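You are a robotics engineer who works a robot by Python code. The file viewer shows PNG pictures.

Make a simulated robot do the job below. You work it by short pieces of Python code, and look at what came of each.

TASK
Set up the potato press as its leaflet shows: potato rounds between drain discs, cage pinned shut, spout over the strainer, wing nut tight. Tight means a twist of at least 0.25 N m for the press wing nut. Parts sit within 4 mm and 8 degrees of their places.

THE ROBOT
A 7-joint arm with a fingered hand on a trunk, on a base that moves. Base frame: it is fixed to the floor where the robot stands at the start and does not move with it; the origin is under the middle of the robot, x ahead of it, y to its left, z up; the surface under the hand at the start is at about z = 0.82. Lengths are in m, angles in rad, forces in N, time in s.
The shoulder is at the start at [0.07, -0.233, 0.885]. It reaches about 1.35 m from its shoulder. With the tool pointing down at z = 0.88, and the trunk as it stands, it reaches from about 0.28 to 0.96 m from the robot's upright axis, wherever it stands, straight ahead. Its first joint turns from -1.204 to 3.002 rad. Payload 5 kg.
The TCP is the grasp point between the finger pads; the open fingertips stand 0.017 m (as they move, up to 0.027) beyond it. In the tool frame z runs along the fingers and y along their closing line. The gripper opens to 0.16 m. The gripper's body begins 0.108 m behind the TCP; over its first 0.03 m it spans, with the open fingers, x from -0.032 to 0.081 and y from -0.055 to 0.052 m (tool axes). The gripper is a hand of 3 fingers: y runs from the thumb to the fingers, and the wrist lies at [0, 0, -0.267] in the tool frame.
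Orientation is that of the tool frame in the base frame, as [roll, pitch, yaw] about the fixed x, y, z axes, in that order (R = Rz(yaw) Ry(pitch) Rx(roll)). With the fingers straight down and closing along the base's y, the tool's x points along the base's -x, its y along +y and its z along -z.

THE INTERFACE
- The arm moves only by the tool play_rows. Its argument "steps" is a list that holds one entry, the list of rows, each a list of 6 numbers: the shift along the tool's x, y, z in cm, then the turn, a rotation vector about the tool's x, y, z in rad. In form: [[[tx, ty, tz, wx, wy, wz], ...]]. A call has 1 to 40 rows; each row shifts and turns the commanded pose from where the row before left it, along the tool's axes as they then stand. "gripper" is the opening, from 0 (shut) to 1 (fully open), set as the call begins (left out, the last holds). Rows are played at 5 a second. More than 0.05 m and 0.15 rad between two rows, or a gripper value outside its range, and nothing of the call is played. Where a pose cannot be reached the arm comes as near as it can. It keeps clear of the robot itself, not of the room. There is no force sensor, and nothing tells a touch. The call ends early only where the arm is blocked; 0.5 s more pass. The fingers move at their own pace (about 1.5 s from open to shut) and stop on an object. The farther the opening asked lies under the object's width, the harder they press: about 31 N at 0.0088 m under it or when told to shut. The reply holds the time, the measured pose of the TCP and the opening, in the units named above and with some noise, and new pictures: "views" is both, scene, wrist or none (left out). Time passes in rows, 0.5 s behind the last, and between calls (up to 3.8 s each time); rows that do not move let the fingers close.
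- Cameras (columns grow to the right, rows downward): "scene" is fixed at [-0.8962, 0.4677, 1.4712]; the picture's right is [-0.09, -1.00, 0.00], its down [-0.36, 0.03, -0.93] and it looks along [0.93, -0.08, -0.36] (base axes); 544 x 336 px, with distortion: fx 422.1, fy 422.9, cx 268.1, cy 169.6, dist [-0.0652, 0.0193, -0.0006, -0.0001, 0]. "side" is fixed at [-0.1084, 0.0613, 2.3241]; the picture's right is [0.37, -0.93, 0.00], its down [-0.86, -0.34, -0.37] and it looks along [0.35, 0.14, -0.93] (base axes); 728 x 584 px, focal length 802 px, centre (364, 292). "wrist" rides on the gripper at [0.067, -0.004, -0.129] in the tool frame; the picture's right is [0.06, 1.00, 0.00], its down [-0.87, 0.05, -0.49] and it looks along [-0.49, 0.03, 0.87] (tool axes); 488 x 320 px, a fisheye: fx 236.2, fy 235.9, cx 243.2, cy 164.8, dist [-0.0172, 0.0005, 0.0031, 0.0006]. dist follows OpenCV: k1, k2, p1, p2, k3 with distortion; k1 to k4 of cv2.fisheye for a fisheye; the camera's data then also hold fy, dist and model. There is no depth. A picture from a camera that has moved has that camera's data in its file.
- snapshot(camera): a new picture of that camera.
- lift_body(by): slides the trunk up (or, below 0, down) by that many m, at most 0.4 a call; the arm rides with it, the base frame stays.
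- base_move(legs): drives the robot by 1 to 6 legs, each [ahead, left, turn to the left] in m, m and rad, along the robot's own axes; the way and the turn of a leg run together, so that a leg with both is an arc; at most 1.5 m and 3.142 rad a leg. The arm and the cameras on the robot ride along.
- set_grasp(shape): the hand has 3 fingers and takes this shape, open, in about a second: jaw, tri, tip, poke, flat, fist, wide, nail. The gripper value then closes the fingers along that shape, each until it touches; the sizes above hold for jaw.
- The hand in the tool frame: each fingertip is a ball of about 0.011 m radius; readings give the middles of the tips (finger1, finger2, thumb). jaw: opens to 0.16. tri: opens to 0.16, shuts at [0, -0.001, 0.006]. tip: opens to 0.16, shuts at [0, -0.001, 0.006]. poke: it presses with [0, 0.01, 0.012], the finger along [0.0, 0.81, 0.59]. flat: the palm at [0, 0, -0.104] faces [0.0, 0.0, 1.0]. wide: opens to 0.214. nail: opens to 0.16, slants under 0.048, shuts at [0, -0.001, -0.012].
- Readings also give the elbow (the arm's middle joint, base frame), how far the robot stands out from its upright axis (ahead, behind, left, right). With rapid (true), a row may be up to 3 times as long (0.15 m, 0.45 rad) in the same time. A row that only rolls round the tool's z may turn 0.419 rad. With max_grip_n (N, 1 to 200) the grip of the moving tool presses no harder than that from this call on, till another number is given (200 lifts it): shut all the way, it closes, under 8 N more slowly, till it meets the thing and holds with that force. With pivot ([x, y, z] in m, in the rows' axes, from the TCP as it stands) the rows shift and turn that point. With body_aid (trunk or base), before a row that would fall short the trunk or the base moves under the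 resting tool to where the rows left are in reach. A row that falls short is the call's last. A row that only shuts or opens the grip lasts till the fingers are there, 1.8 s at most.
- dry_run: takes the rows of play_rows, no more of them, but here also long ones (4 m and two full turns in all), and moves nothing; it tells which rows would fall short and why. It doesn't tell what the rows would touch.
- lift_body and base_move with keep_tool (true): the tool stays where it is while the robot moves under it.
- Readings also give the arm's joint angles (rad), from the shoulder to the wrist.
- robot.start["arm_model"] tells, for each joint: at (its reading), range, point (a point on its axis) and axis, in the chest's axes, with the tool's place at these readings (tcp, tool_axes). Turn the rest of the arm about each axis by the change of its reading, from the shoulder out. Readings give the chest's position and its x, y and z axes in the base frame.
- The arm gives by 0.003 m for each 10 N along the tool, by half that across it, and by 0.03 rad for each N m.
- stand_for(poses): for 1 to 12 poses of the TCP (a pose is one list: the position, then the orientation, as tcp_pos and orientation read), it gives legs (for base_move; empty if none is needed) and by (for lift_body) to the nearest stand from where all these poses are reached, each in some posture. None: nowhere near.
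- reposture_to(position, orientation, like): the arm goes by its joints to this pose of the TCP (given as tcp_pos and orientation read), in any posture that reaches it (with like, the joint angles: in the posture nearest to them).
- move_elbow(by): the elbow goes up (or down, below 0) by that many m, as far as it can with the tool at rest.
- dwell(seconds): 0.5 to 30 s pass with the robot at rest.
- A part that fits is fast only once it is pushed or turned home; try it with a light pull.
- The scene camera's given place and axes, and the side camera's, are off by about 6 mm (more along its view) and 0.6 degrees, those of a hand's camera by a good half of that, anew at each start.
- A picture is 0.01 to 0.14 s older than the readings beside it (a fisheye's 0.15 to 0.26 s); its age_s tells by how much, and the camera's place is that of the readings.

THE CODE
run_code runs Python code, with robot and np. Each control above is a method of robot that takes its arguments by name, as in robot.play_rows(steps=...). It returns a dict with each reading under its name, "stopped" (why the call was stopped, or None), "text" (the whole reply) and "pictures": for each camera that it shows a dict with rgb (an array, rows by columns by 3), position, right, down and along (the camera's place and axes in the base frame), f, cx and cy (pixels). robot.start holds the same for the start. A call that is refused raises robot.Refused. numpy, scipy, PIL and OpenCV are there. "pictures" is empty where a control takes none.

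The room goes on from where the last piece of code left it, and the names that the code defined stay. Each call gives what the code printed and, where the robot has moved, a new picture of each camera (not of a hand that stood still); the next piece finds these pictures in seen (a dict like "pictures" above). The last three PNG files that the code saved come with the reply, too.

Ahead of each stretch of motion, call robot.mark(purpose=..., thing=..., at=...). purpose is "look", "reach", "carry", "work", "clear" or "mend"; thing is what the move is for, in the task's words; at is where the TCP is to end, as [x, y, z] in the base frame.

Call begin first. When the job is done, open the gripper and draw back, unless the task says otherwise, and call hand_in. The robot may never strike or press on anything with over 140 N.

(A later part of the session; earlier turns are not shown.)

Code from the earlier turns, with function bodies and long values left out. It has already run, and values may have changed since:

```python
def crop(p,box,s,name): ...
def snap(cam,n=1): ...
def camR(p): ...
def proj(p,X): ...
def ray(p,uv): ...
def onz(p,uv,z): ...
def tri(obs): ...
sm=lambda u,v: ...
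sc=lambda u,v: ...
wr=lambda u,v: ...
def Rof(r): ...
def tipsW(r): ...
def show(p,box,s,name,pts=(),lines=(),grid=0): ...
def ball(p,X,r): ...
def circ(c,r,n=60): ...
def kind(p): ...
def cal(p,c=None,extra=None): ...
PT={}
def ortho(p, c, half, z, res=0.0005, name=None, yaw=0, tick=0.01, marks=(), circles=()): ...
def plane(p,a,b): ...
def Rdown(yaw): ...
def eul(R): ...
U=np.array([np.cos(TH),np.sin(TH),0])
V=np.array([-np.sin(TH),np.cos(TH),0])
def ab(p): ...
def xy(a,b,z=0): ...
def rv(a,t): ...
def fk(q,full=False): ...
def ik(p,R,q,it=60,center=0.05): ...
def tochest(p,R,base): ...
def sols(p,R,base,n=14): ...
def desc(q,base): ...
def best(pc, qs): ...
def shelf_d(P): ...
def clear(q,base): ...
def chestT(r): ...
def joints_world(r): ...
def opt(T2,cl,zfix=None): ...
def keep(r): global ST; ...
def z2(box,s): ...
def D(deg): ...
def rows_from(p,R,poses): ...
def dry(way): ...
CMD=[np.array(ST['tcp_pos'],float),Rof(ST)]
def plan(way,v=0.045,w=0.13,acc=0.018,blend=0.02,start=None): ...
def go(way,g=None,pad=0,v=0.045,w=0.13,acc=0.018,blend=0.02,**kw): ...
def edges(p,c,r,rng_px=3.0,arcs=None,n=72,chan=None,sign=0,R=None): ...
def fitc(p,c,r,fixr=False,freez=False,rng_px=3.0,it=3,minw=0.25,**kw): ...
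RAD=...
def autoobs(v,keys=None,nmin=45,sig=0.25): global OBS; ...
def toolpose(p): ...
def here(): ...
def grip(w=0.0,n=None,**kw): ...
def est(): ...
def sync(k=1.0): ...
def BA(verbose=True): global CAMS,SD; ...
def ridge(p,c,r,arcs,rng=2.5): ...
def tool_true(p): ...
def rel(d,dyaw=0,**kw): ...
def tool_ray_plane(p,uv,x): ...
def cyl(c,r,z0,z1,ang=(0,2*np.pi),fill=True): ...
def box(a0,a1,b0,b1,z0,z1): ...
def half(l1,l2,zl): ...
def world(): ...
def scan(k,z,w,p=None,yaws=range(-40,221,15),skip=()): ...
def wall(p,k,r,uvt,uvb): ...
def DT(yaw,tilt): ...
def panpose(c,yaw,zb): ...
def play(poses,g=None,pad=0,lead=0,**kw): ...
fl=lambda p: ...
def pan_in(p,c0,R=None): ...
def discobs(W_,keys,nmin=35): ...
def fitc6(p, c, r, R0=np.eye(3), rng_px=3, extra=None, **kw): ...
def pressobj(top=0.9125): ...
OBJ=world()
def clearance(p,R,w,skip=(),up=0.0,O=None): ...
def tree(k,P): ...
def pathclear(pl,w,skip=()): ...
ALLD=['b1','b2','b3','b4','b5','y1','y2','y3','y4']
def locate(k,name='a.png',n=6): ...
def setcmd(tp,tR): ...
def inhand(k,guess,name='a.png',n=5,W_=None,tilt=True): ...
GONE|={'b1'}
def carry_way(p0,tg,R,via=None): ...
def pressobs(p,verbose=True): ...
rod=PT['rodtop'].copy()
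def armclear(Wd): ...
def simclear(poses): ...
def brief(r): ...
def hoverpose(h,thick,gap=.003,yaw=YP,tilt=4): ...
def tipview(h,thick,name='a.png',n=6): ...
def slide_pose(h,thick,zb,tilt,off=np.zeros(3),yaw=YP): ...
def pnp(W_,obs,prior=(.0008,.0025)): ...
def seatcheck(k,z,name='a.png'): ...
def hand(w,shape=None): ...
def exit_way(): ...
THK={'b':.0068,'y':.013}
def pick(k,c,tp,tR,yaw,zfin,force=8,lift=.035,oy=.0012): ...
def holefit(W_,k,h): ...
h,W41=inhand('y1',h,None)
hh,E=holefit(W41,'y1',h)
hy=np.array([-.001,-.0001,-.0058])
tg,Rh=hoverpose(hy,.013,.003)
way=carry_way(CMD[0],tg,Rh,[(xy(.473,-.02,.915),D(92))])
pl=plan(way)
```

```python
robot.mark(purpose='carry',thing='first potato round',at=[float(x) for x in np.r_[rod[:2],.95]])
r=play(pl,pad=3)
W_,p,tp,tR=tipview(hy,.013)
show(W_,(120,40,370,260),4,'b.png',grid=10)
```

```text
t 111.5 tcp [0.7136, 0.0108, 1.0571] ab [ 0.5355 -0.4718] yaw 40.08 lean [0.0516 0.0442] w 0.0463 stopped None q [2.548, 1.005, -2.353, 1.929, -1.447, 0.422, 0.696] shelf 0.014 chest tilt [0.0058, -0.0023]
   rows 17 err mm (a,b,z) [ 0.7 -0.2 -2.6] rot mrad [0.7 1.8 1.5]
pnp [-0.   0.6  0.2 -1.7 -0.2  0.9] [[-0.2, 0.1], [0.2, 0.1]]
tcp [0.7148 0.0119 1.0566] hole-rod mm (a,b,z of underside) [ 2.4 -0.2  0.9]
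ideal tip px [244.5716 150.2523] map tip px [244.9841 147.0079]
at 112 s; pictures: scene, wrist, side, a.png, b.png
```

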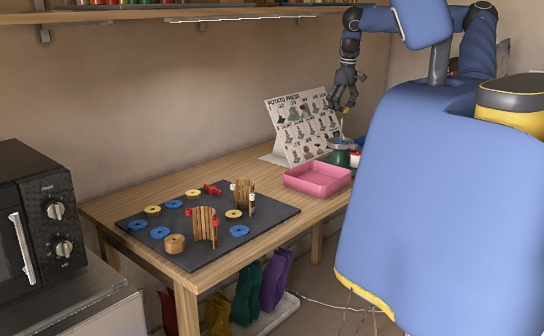

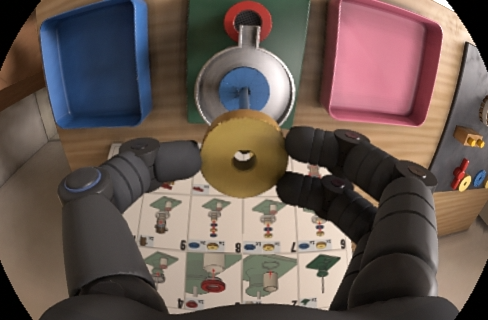

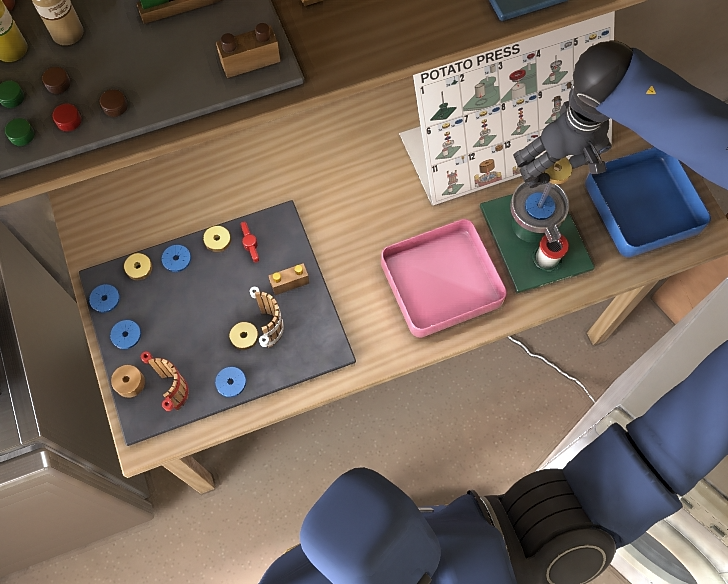

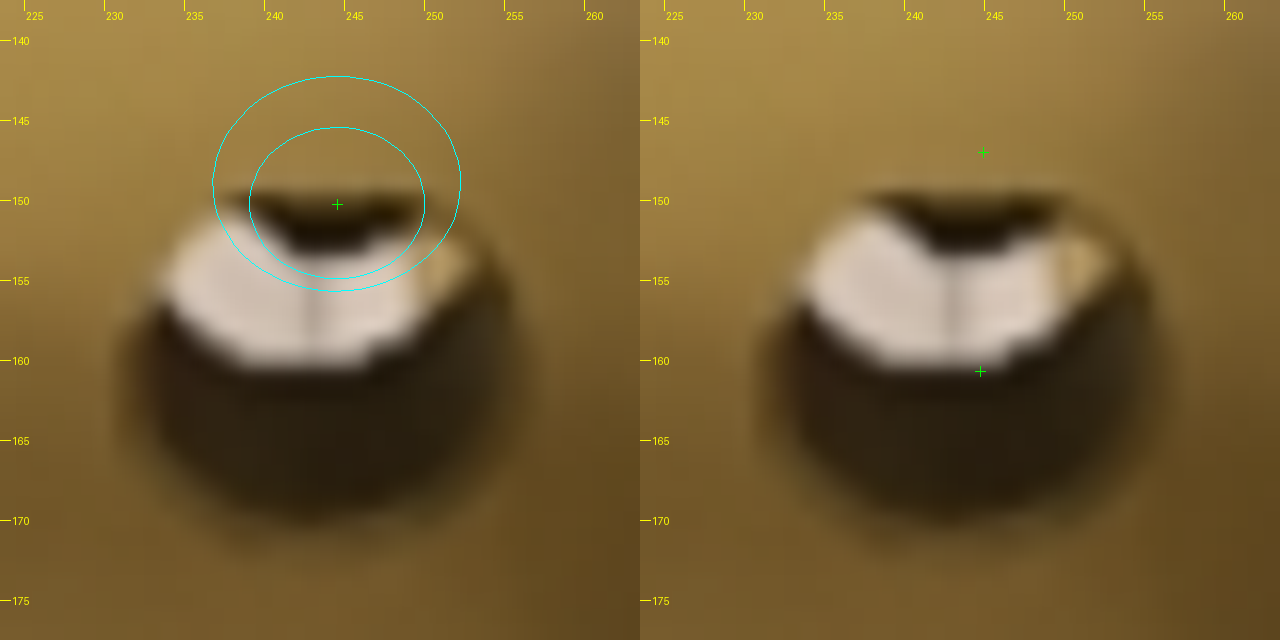

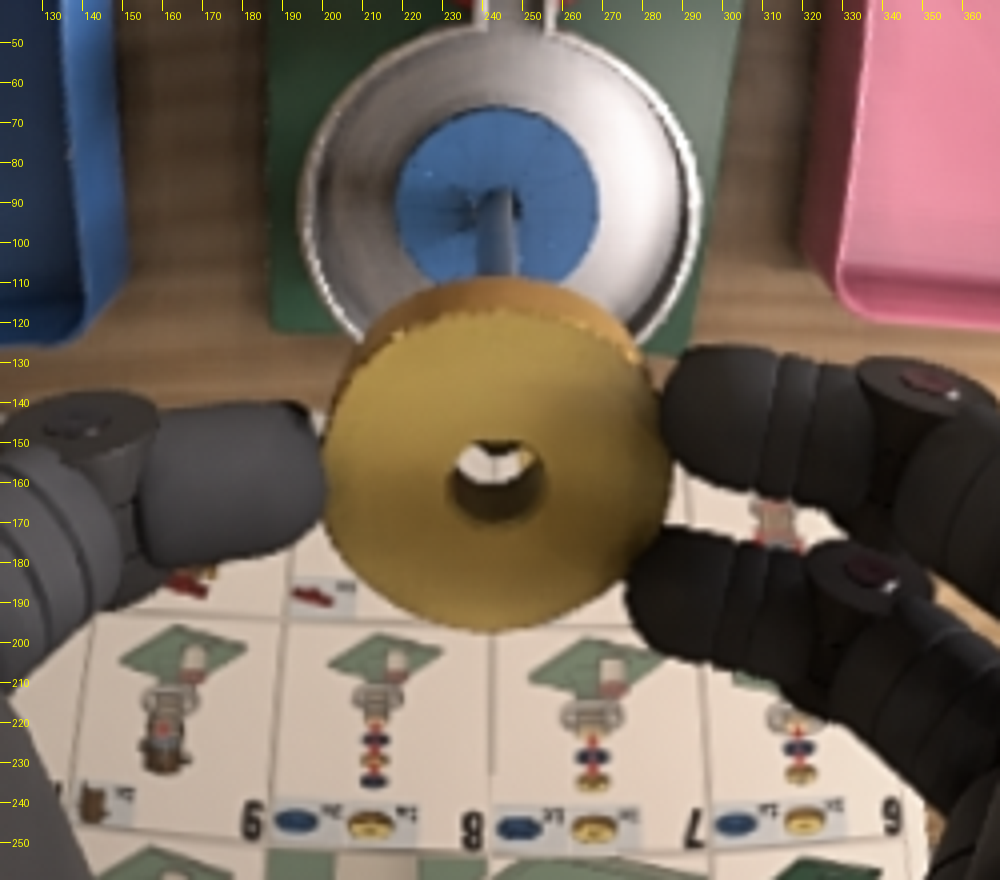

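```python
off=-.0017*U+.0004*V
w0=(CMD[0]+off,CMD[1])
way=[w0,slide_pose(hy,.013,rod[2]-.004,4,off),slide_pose(hy,.013,rod[2]-.02,4,off)]
pl=[w0]+plan(way[1:],v=.012,acc=.004,blend=0,start=w0)
r=play(pl,pad=2)
W_=snap('wrist',4); show(W_,(150,40,340,240),4,'a.png',grid=10)
hh,E=holefit(W_,'y1',hy)
```

```text
t 113.0 tcp [0.7114, 0.0106, 1.0344] ab [ 0.5337 -0.4705] yaw 40.08 lean [0.0516 0.0442] w 0.0463 stopped None q [2.522, 1.021, -2.349, 1.95, -1.429, 0.393, 0.712] shelf 0.023 chest tilt [0.0059, -0.0024]
   rows 7 err mm (a,b,z) [ 0.7  0.7 -1.3] rot mrad [0.7 1.8 1.5]
  hole in tool mm [-1.4 -1.  -5.8] r 7.77 0.4 26
at 113 s; pictures: scene, wrist, side, a.png
```

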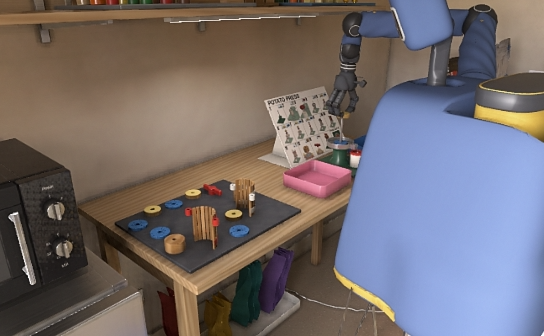

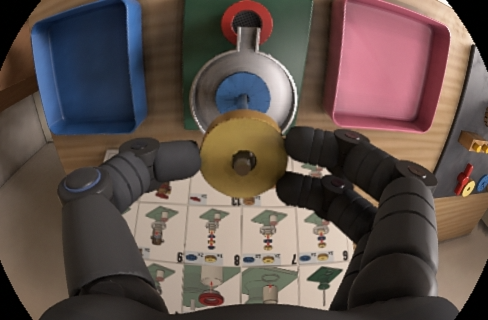

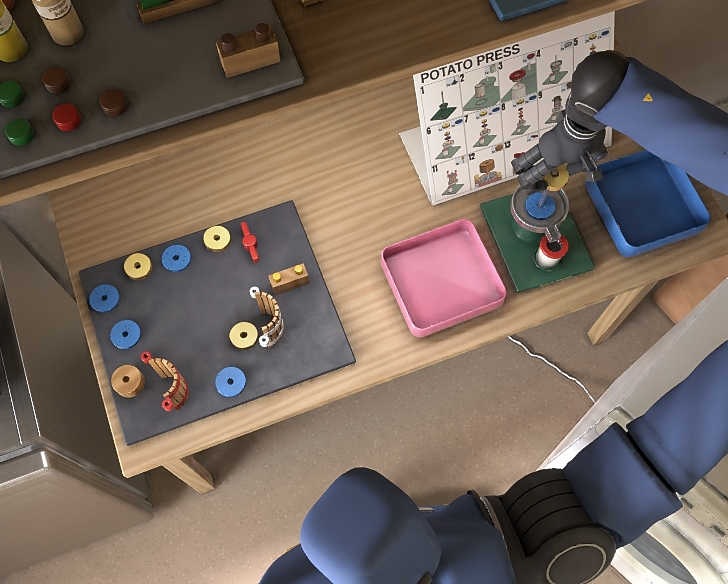

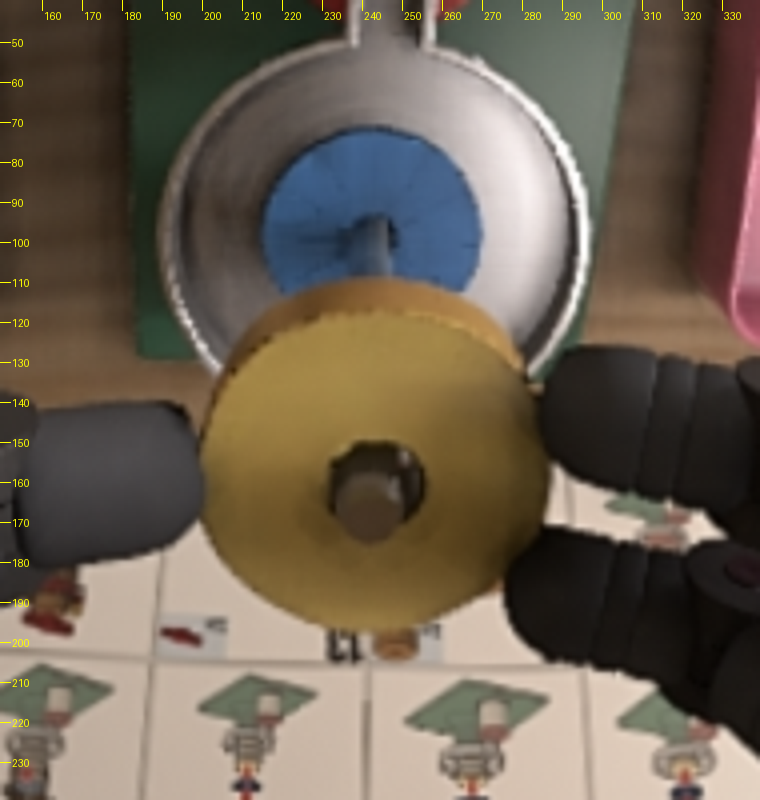

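```python
off=-.0015*U-.0002*V
pf,Rf=slide_pose(hy,.013,.95,0,off); pf[2]=.952
r=go([slide_pose(hy,.013,rod[2]-.06,0,off),(pf,Rf)],v=.025,acc=.008,blend=0,pad=2)
W_=snap('wrist',4); show(W_,(150,40,340,240),4,'a.png',grid=10)
```

```text
t 114.7 tcp [0.7115, 0.0098, 0.9496] ab [ 0.5333 -0.4711] yaw 40.08 lean [-0.0038  0.0015] w 0.0463 stopped None q [2.403, 1.011, -2.391, 1.944, -1.354, 0.346, 0.726] shelf 0.063 chest tilt [0.006, -0.0019]
   rows 8 err mm (a,b,z) [-0.5  0.7 -2.4] rot mrad [3.7 1.9 1.5]
at 115 s; pictures: scene, wrist, side, a.png
```

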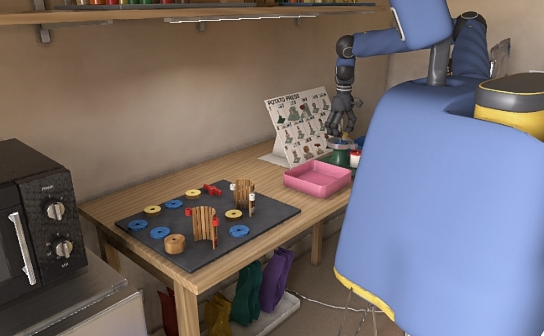

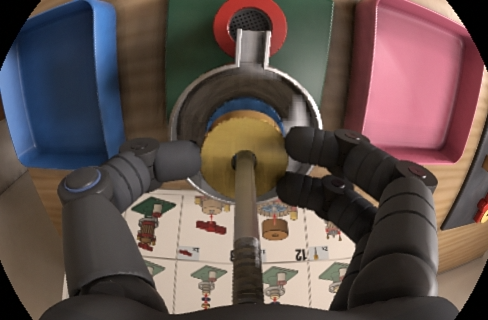

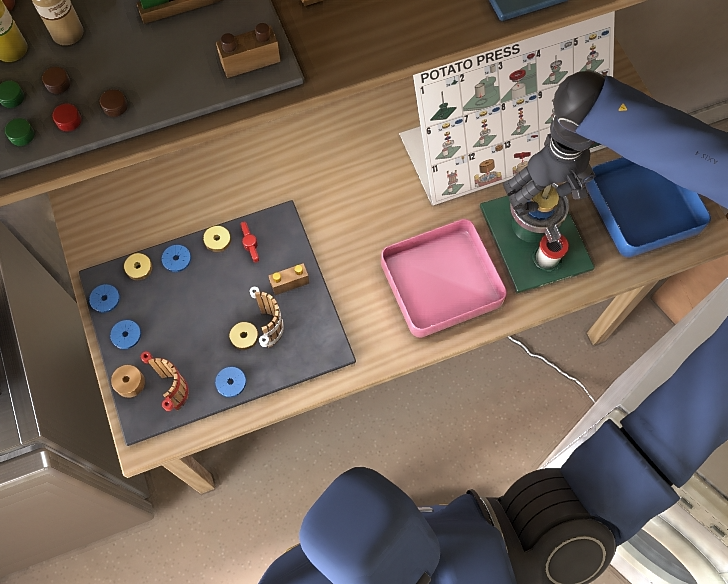

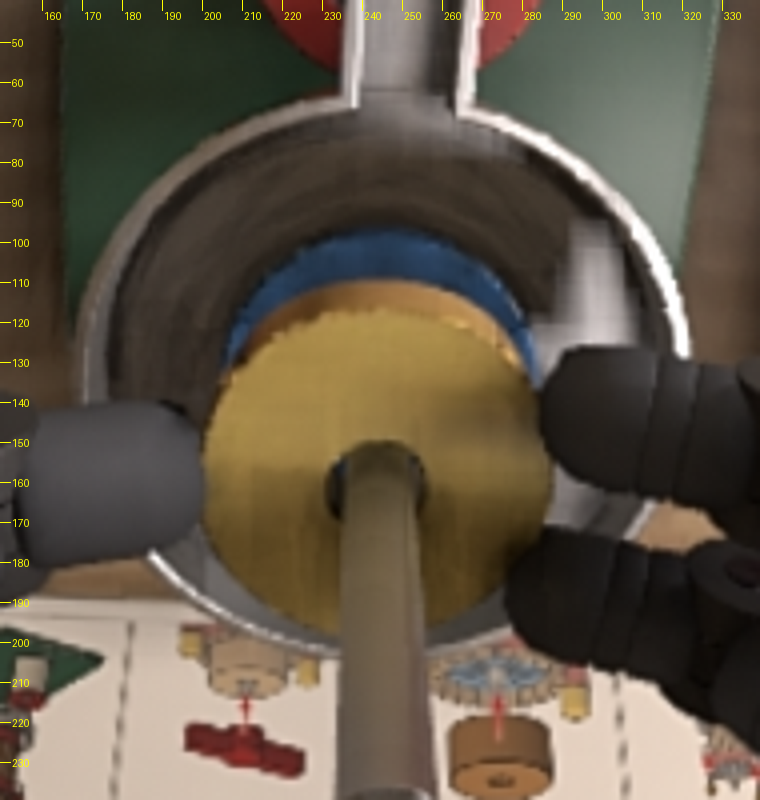

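```python
robot.mark(purpose='clear',thing='first potato round',at=[float(x) for x in CMD[0]])
r=play([],g=.060,pad=3)
RAD['y1']=RAD['y1']; W_=seatcheck('y1',.933)
OBJ.update(pressobj(.934))
scan('b5',.838,.058,yaws=range(20,200,10))
sync(.7)
def to_next(k,yaw,z=.885,via=None):
    P=np.r_[PT[k][:2],z]
    return exit_way()+(via or [])+[(P+[0,0,.03],D(yaw)),(P,D(yaw))]
way=to_next('b5',147,via=[(xy(.44,.05,.965),D(120))]); pl=plan(way); print(len(pl),simclear(pl)); print(pathclear(pl,.06))
```

```text
t 116.5 tcp [0.7112, 0.0081, 0.9489] ab [ 0.5319 -0.4722] yaw 40.08 lean [-0.0038  0.0015] w 0.0597 stopped None q [2.405, 1.012, -2.391, 1.946, -1.356, 0.346, 0.724] shelf 0.065 chest tilt [0.0059, -0.0022]
   rows 3 err mm (a,b,z) [-1.8 -0.4 -3.1] rot mrad [3.7 1.9 1.5]
seated at [0.7147 0.01   0.9344] expected z 0.933 0.43 34
b5 20:-4red 30:-1red 40:-3red 50:-5white 60:-11white 70:-7white 80:3white 90:6y2 100:4y2 110:6y2 120:10y2 130:17y2 140:26y2 150:27white 160:28white 170:23red 180:11red 190:-0red
20 (array([0.067, 0.082, 0.096, 0.101, 0.105, 0.109, 0.112, 0.115, 0.117, 0.12 , 0.122, 0.121, 0.118, 0.114, 0.108, 0.099, 0.089, 0.08 , 0.07 , 0.061]), array([ 2.1689, -0.0471, -1.9486,  2.0742, -0.9393,  0.3418,  0.1769]))
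[(0.0067, 'rod'), (0.0136, 'rod'), (0.0285, 'panP'), (0.03, 'panP'), (0.0433, 'panP'), (0.0671, 'panP'), (0.089, 'pink'), (0.089, 'pink'), (0.089, 'pink'), (0.0895, 'pink'), (0.0895, 'pink'), (0.0976, 'pink'), (0.0993, 'white'), (0.0713, 'white'), (0.0344, 'white'), (0.0107, 'white'), (0.0048, 'white'), (0.023, 'white'), (0.0537, 'white'), (0.0402, 'b5')]
at 117 s; pictures: scene, wrist, side, a.png
```

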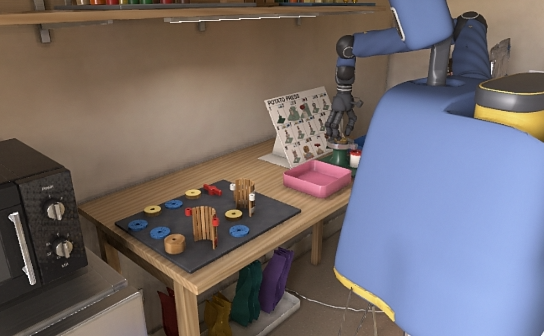

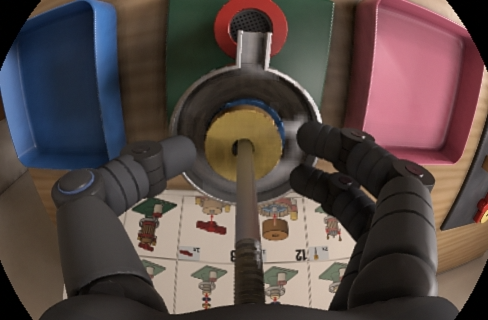

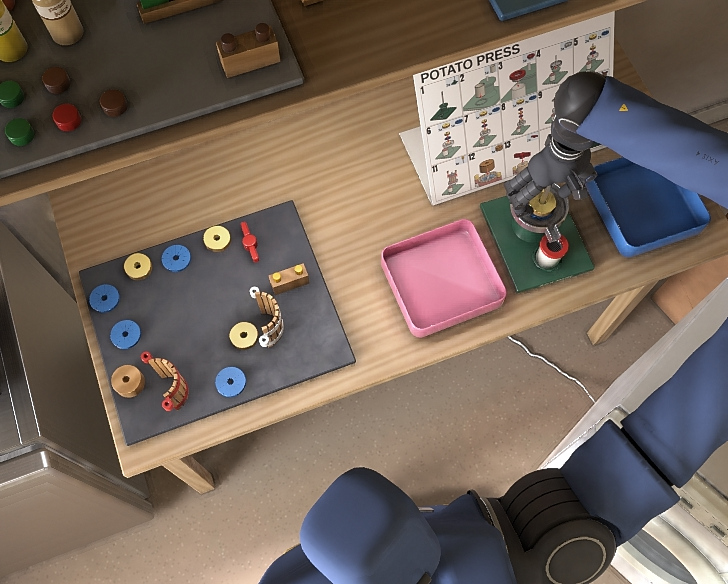

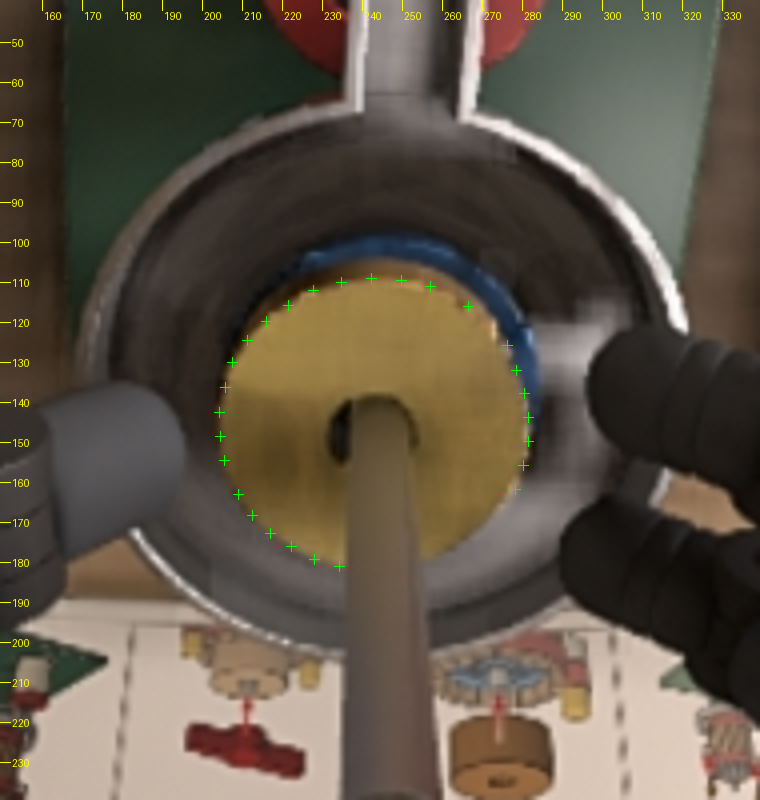

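```python
P=np.r_[PT['b5'][:2],.885]
way=exit_way()+[(xy(.41,.08,.965),D(130)),(P+[0,0,.045],D(150)),(P,D(150))]; pl=plan(way); sc,q=simclear(pl); pc=pathclear(pl,.06); print(len(pl),sc.min(),q); print(pc)
if min(c[0] for c in pc[2:])>.018:
    robot.mark(purpose='reach',thing='second drain disc',at=[float(x) for x in PT['b5']])
    r=play(pl,g=.058,pad=2)
    W_,p,tp,tR,c=locate('b5')
```

```text
21 0.062 [ 2.1723 -0.0484 -1.9518  2.0745 -0.9342  0.343   0.1257]
[(0.0067, 'rod'), (0.0135, 'rod'), (0.0285, 'panP'), (0.03, 'panP'), (0.0432, 'panP'), (0.0668, 'panP'), (0.089, 'pink'), (0.089, 'pink'), (0.089, 'pink'), (0.089, 'pink'), (0.0895, 'pink'), (0.0928, 'pink'), (0.11, 'pink'), (0.0969, 'white'), (0.0636, 'white'), (0.0386, 'white'), (0.0201, 'white'), (0.0167, 'white'), (0.0388, 'white'), (0.0509, 'red'), (0.0402, 'b5')]
at 117 s; pictures: none, as the robot has not moved
```

```python
way=exit_way()+[(xy(.40,.11,.965),D(135)),(P+[0,0,.05]-.005*U,D(150)),(P,D(150))]; pl=plan(way); sc,q=simclear(pl); pc=pathclear(pl,.06); print(len(pl),sc.min(),q); print(pc[-8:])
if min(c[0] for c in pc[2:])>.018:
    robot.mark(purpose='reach',thing='second drain disc',at=[float(x) for x in PT['b5']])
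    r=play(pl,g=.058,pad=2)
    W_,p,tp,tR,c=locate('b5')
```

```text
21 0.063 [ 2.174  -0.049  -1.9534  2.0746 -0.9316  0.3435  0.1263]
[(0.0927, 'white'), (0.061, 'white'), (0.0405, 'white'), (0.0308, 'white'), (0.0281, 'white'), (0.0458, 'white'), (0.05, 'red'), (0.0402, 'b5')]
t 121.8 tcp [0.1781, 0.4484, 0.8822] ab [0.4333 0.2122] yaw 150.09 lean [ 0.002  -0.0005] w 0.0583 stopped None q [2.169, -0.047, -1.957, 2.082, -0.93, 0.33, 0.127] shelf 0.059 chest tilt [0.0038, 0.0016]
   rows 23 err mm (a,b,z) [ 0.2  2.6 -2.8] rot mrad [-1.7 -1.2  1.6]
b5 shift from map mm [2.2 0.5] 0.12 71
pnp [ 0.9  1.3 -0.8 -1.   1.6  1.4] [[0.0, -0.1], [0.2, 0.4], [-0.1, -0.2]]
  fit [0.18   0.4463 0.8371] r 29.1 0.18 71 freez [0.1804 0.4461 0.8384] tcp [0.178  0.4473 0.8837] read [0.1781, 0.4484, 0.8822] in tool [ 0.0023 -0.0003  0.0465]
at 122 s; pictures: scene, wrist, side, a.png
```

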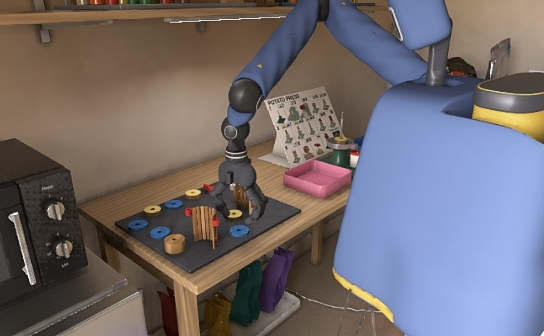

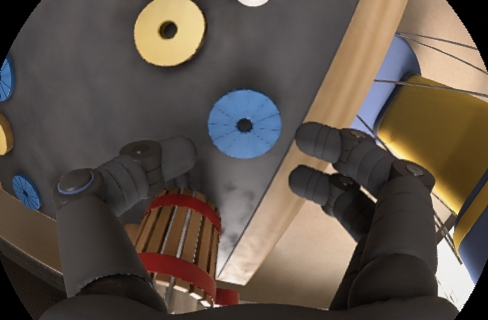

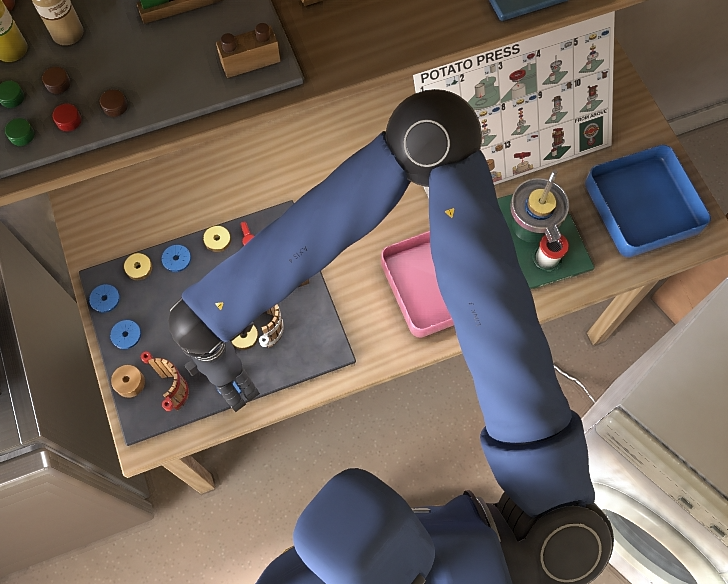

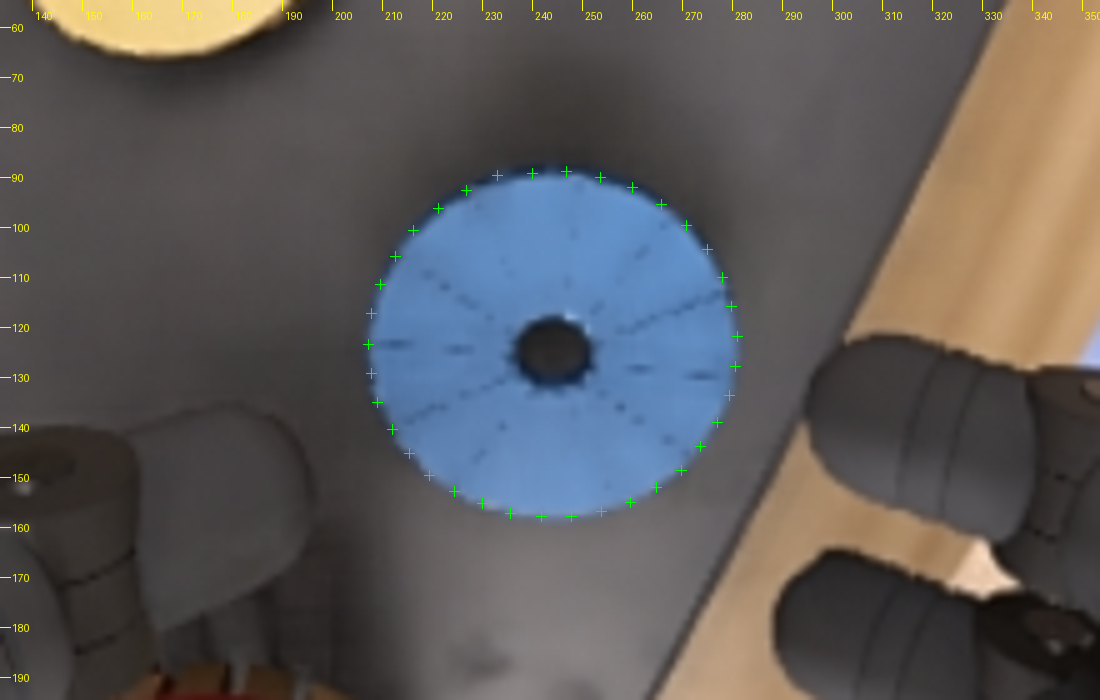

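```python
h,W_=pick('b5',c,tp,tR,150,.836)
show(W_,(165,85,335,225),6,'a.png',grid=10)
```

```text
t 123.2 tcp [0.1823, 0.4489, 0.8408] ab [0.4368 0.2097] yaw 150.09 lean [ 0.0029 -0.001 ] w 0.0583 stopped None q [2.121, -0.068, -2.002, 2.077, -0.913, 0.267, 0.124] shelf 0.043 chest tilt [0.0038, 0.0017]
   rows 6 err mm (a,b,z) [2.3 0.  2.3] rot mrad [-2.7 -1.5  1.6]
[[0.0151, 0.0398, -0.0035], [-0.0149, 0.0386, -0.0036], [0.0001, -0.0405, -0.005]]
t 124.6 tcp [0.1813, 0.4483, 0.8393] ab [0.4356 0.2099] yaw 150.09 lean [0.0039 0.0008] w 0.0458 stopped None q [2.117, -0.07, -2.004, 2.079, -0.911, 0.262, 0.124] shelf 0.041 chest tilt [0.0038, 0.0017]
   rows 5 err mm (a,b,z) [1.2 0.3 3.3] rot mrad [-2.1 -3.4  1.6]
[[0.0151, 0.0317, -0.0113], [-0.015, 0.0324, -0.0119], [0.0003, -0.0368, -0.0108]]
  in tool mm [-1.  -1.6  1.5] tilt(tool) [ 0.032 -0.026] 0.18 58 world [0.1808 0.4498 0.8372]
at 125 s; pictures: scene, wrist, side, a.png
```

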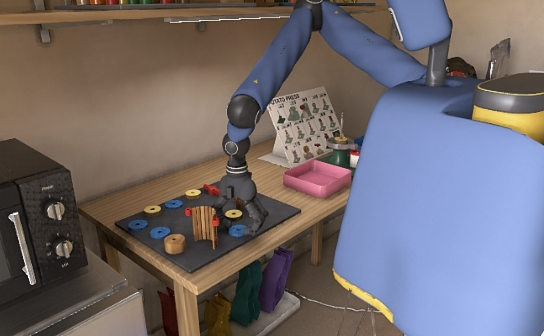

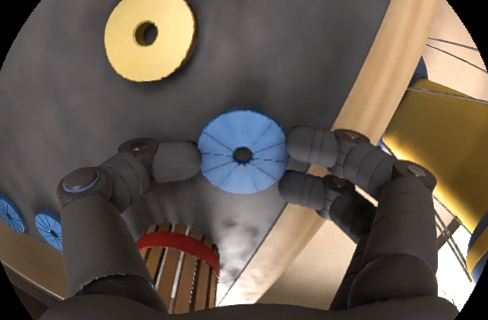

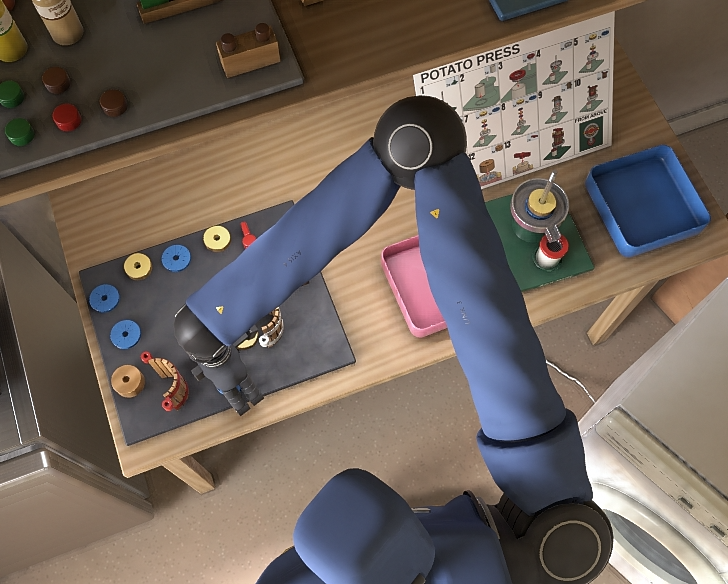

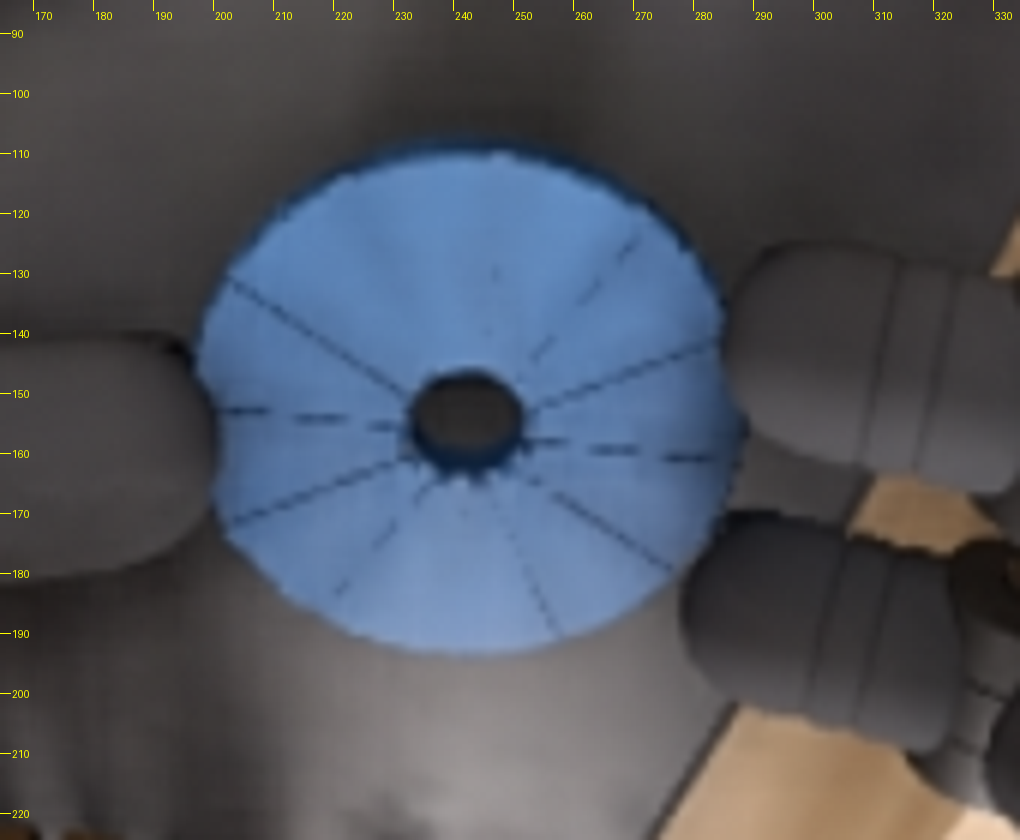

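```python
robot.mark(purpose='carry',thing='second drain disc',at=[float(x) for x in np.r_[rod[:2],.95]])
r=rel([0,0,.034],v=.008,acc=.004,pad=1)
h,W_=inhand('b5',h); hh,E=holefit(W_,'b5',h)
```

```text
t 126.2 tcp [0.1821, 0.446, 0.8721] ab [0.4347 0.2077] yaw 150.09 lean [ 0.0029 -0.001 ] w 0.0456 stopped None q [2.162, -0.049, -1.974, 2.086, -0.92, 0.314, 0.126] shelf 0.056 chest tilt [0.0039, 0.0016]
   rows 7 err mm (a,b,z) [ 0.2 -2.   2.1] rot mrad [-2.7 -1.5  1.6]
  in tool mm [-0.9 -1.   3. ] tilt(tool) [ 0.097 -0.033] 0.38 48 world [0.1821 0.4467 0.8699]
  hole in tool mm [-0.3 -0.7  3. ] r 4.93 0.31 29
at 126 s; pictures: scene, wrist, side, a.png
```

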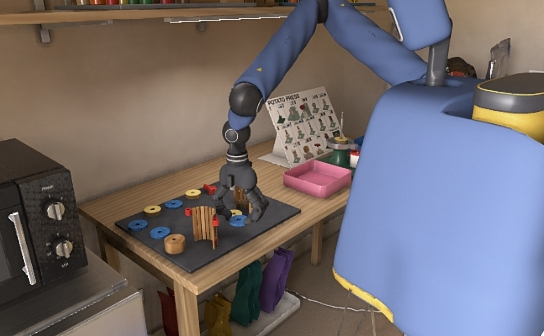

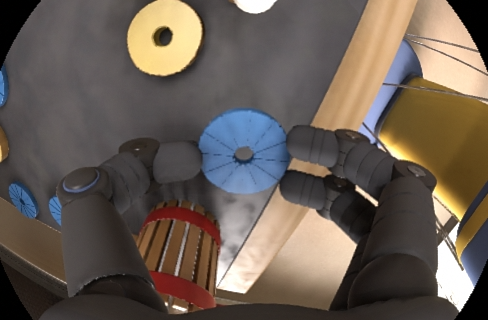

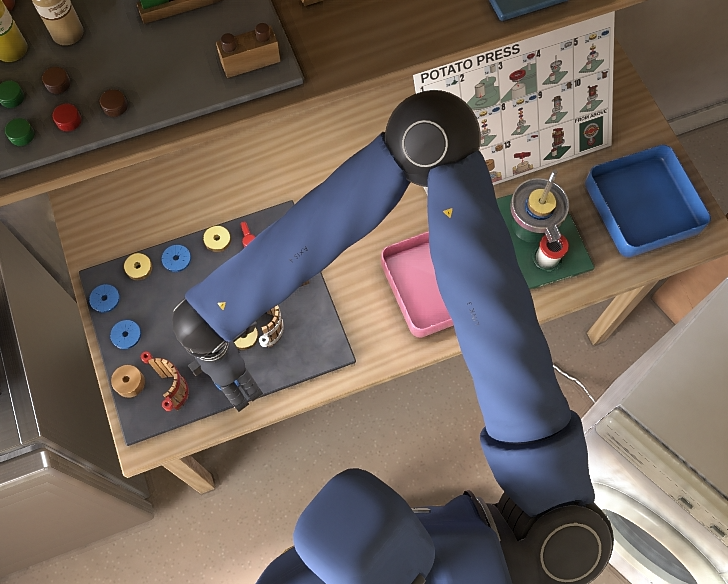

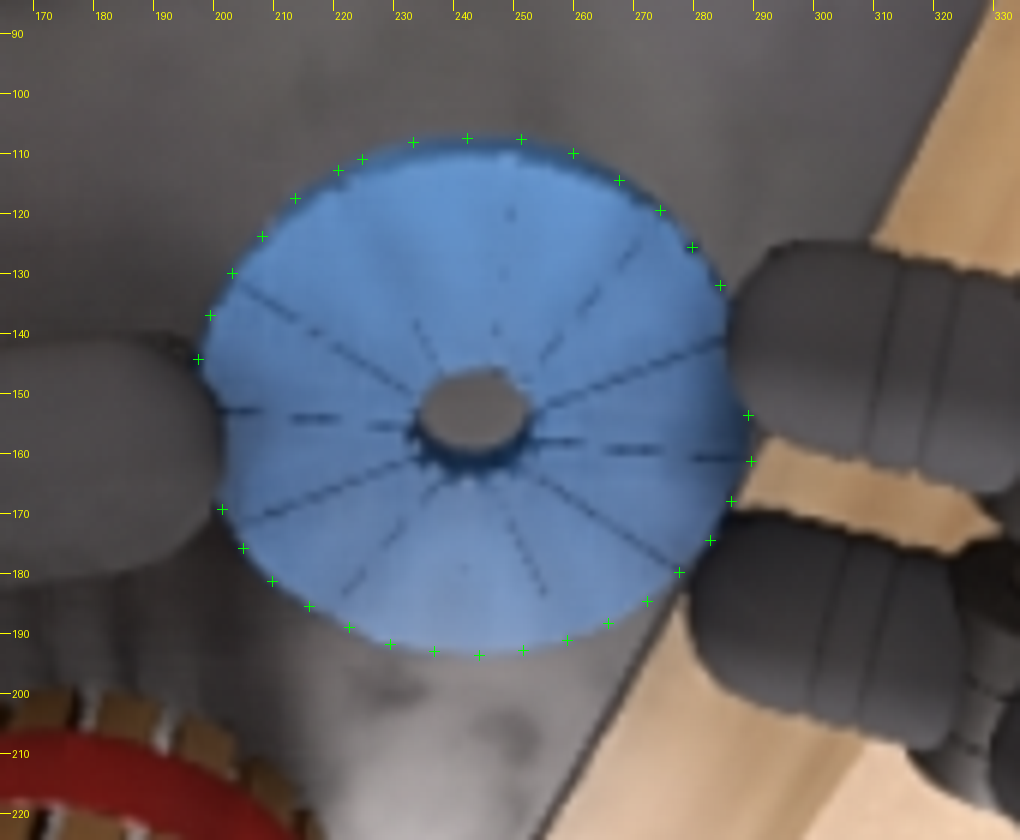

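```python
GONE.add('b5'); hb=np.array([-.001,-.0009,.0015])
OFF=-.0012*U+.0002*V
tg,Rh=hoverpose(hb,.0068,.004); tg=tg+OFF
way=carry_way(CMD[0],tg,Rh,[(np.r_[CMD[0][:2],.93]-.005*U,D(150)),(xy(.40,.11,.975),D(135))])
pl=plan(way); sc,q=simclear(pl); pc=pathclear(pl,.046); print(len(pl),sc,pc)
if sc.min()>=.010 and min(c[0] for c in pc)>.012:
    r=play(pl,pad=3)
    W_,p,tp,tR=tipview(hb,.0068)
```

```text
20 [0.063 0.081 0.097 0.113 0.126 0.132 0.134 0.13  0.122 0.114 0.106 0.096 0.087 0.076 0.065 0.055 0.05  0.043 0.026 0.015] [(0.0491, 'red'), (0.051, 'red'), (0.0515, 'white'), (0.0413, 'white'), (0.0457, 'white'), (0.0603, 'white'), (0.0814, 'white'), (0.1117, 'white'), (0.1401, 'white'), (0.1489, 'pink'), (0.1494, 'pink'), (0.1557, 'pink'), (0.1629, 'pink'), (0.1349, 'rod'), (0.1014, 'rod'), (0.0711, 'rod'), (0.0415, 'rod'), (0.0265, 'rod'), (0.0204, 'rod'), (0.0226, 'rod')]
t 131.5 tcp [0.7117, 0.0103, 1.0674] ab [ 0.5337 -0.4709] yaw 39.97 lean [0.0533 0.0468] w 0.0498 stopped None q [2.567, 1.002, -2.354, 1.925, -1.454, 0.433, 0.691] shelf 0.017 chest tilt [0.0058, -0.0023]
   rows 23 err mm (a,b,z) [ 0.2 -0.3  5.6] rot mrad [ 1.5 -1.2 -0.4]
pnp [-0.7  0.9  0.2 -2.3 -1.9 -0. ] [[-0.2, 0.1], [0.1, -0.0]]
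tcp [0.7145 0.0103 1.0674] hole-rod mm (a,b,z of underside) [ 1.2 -1.9 10.6]
ideal tip px [243.2888 142.3345] map tip px [246.2053 140.8594]
at 132 s; pictures: scene, wrist, side, a.png
```

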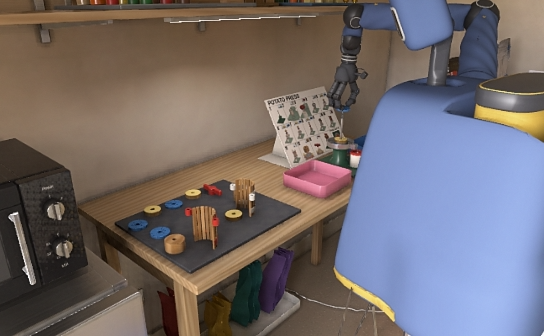

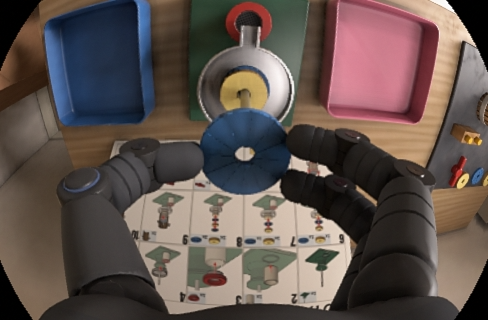

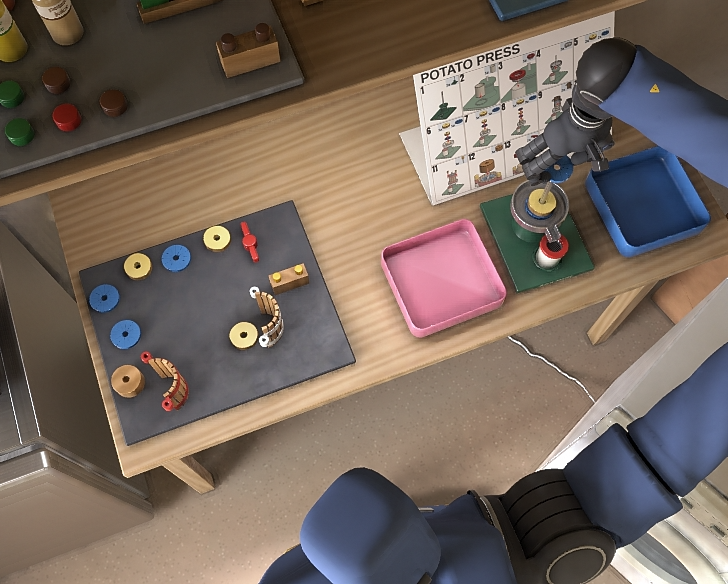

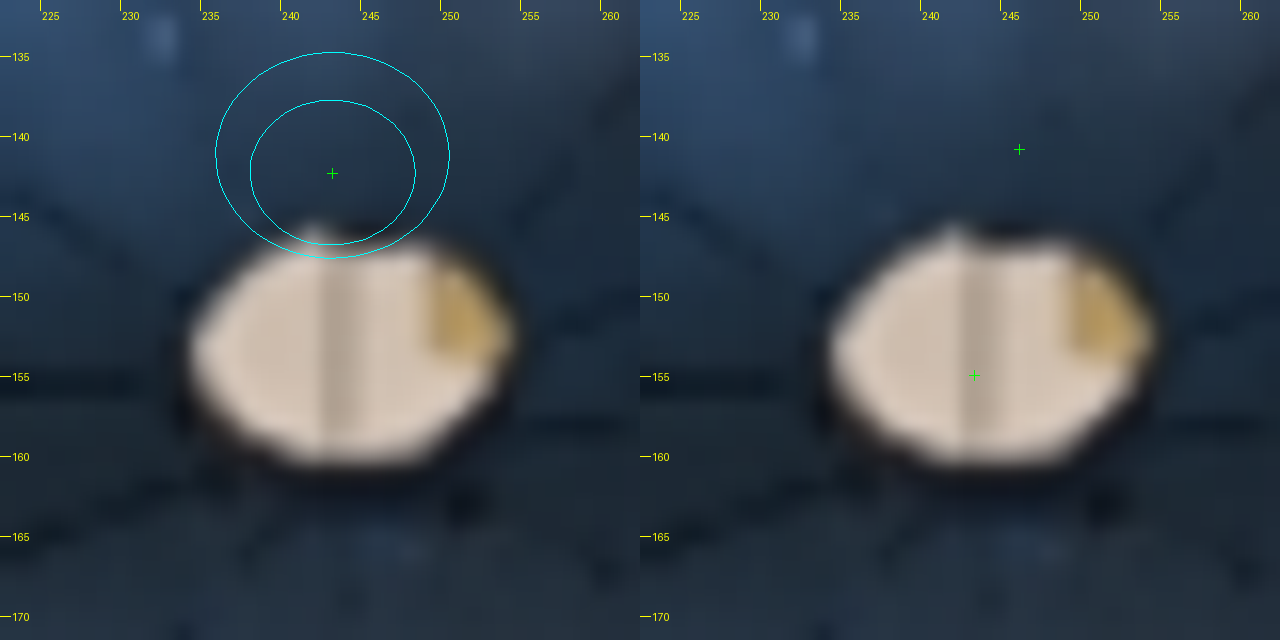

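```python
print(ST['fingertips'])
h2,W_=inhand('b5',hb)
```

```text
[[0.0152, 0.0325, -0.0102], [-0.0146, 0.033, -0.0113], [-0.0007, -0.0358, -0.0118]]
  in tool mm [-0.9 -0.1  3.2] tilt(tool) [0.131 0.032] 0.19 53 world [0.7139 0.0109 1.0638]
at 132 s; pictures: a.png
```

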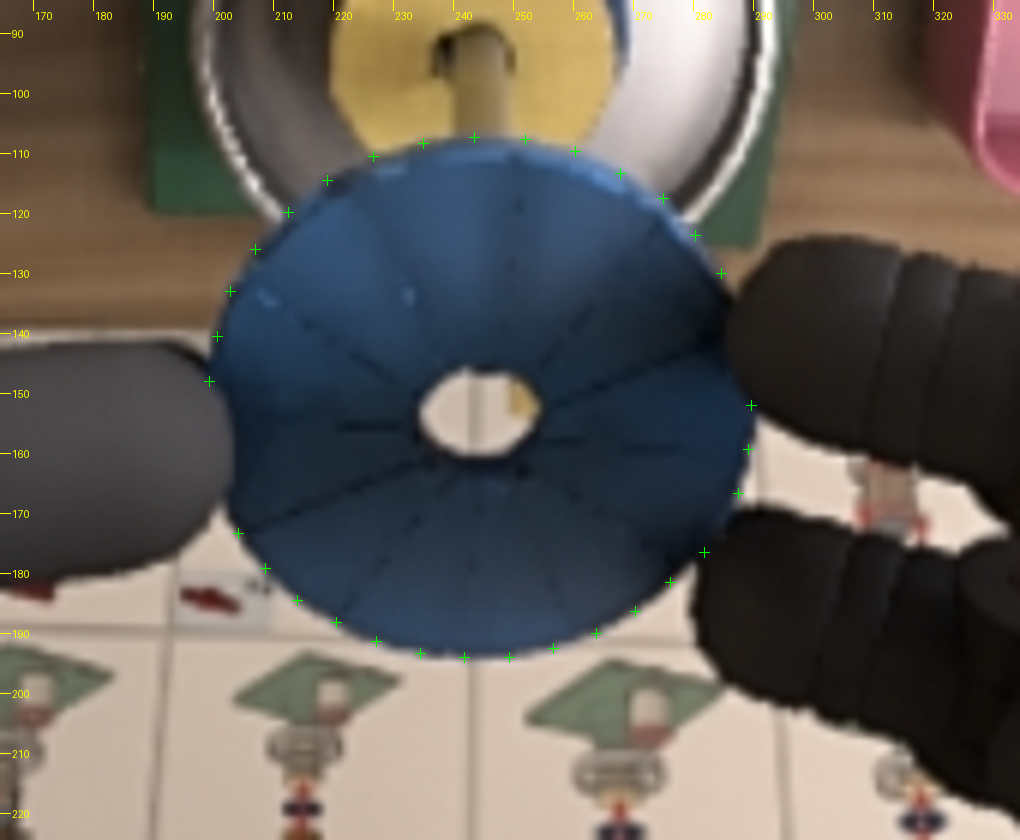

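```python
hb=np.array([-.001,-.0001,.0015])
d=-.0009*U+.0010*V
w0=(CMD[0]+d+[0,0,-.005],CMD[1])
pl=[w0]+plan([(w0[0]+[0,0,-.022],CMD[1])],v=.01,acc=.004,blend=0,start=w0)
r=play(pl,pad=2)
W_=snap('wrist',4); show(W_,(165,85,335,225),6,'a.png',grid=10); print(ST['fingertips'])
```

```text
t 133.4 tcp [0.7114, 0.0104, 1.0362] ab [ 0.5336 -0.4706] yaw 39.97 lean [0.0527 0.0476] w 0.0449 stopped None q [2.531, 1.025, -2.353, 1.953, -1.428, 0.393, 0.712] shelf 0.024 chest tilt [0.006, -0.0023]
   rows 7 err mm (a,b,z) [ 1.  -1.   1.4] rot mrad [ 2.5 -1.3 -0.4]
[[0.0152, 0.0325, -0.0102], [-0.0146, 0.033, -0.0113], [-0.0007, -0.0358, -0.0118]]
at 133 s; pictures: scene, wrist, side, a.png
```

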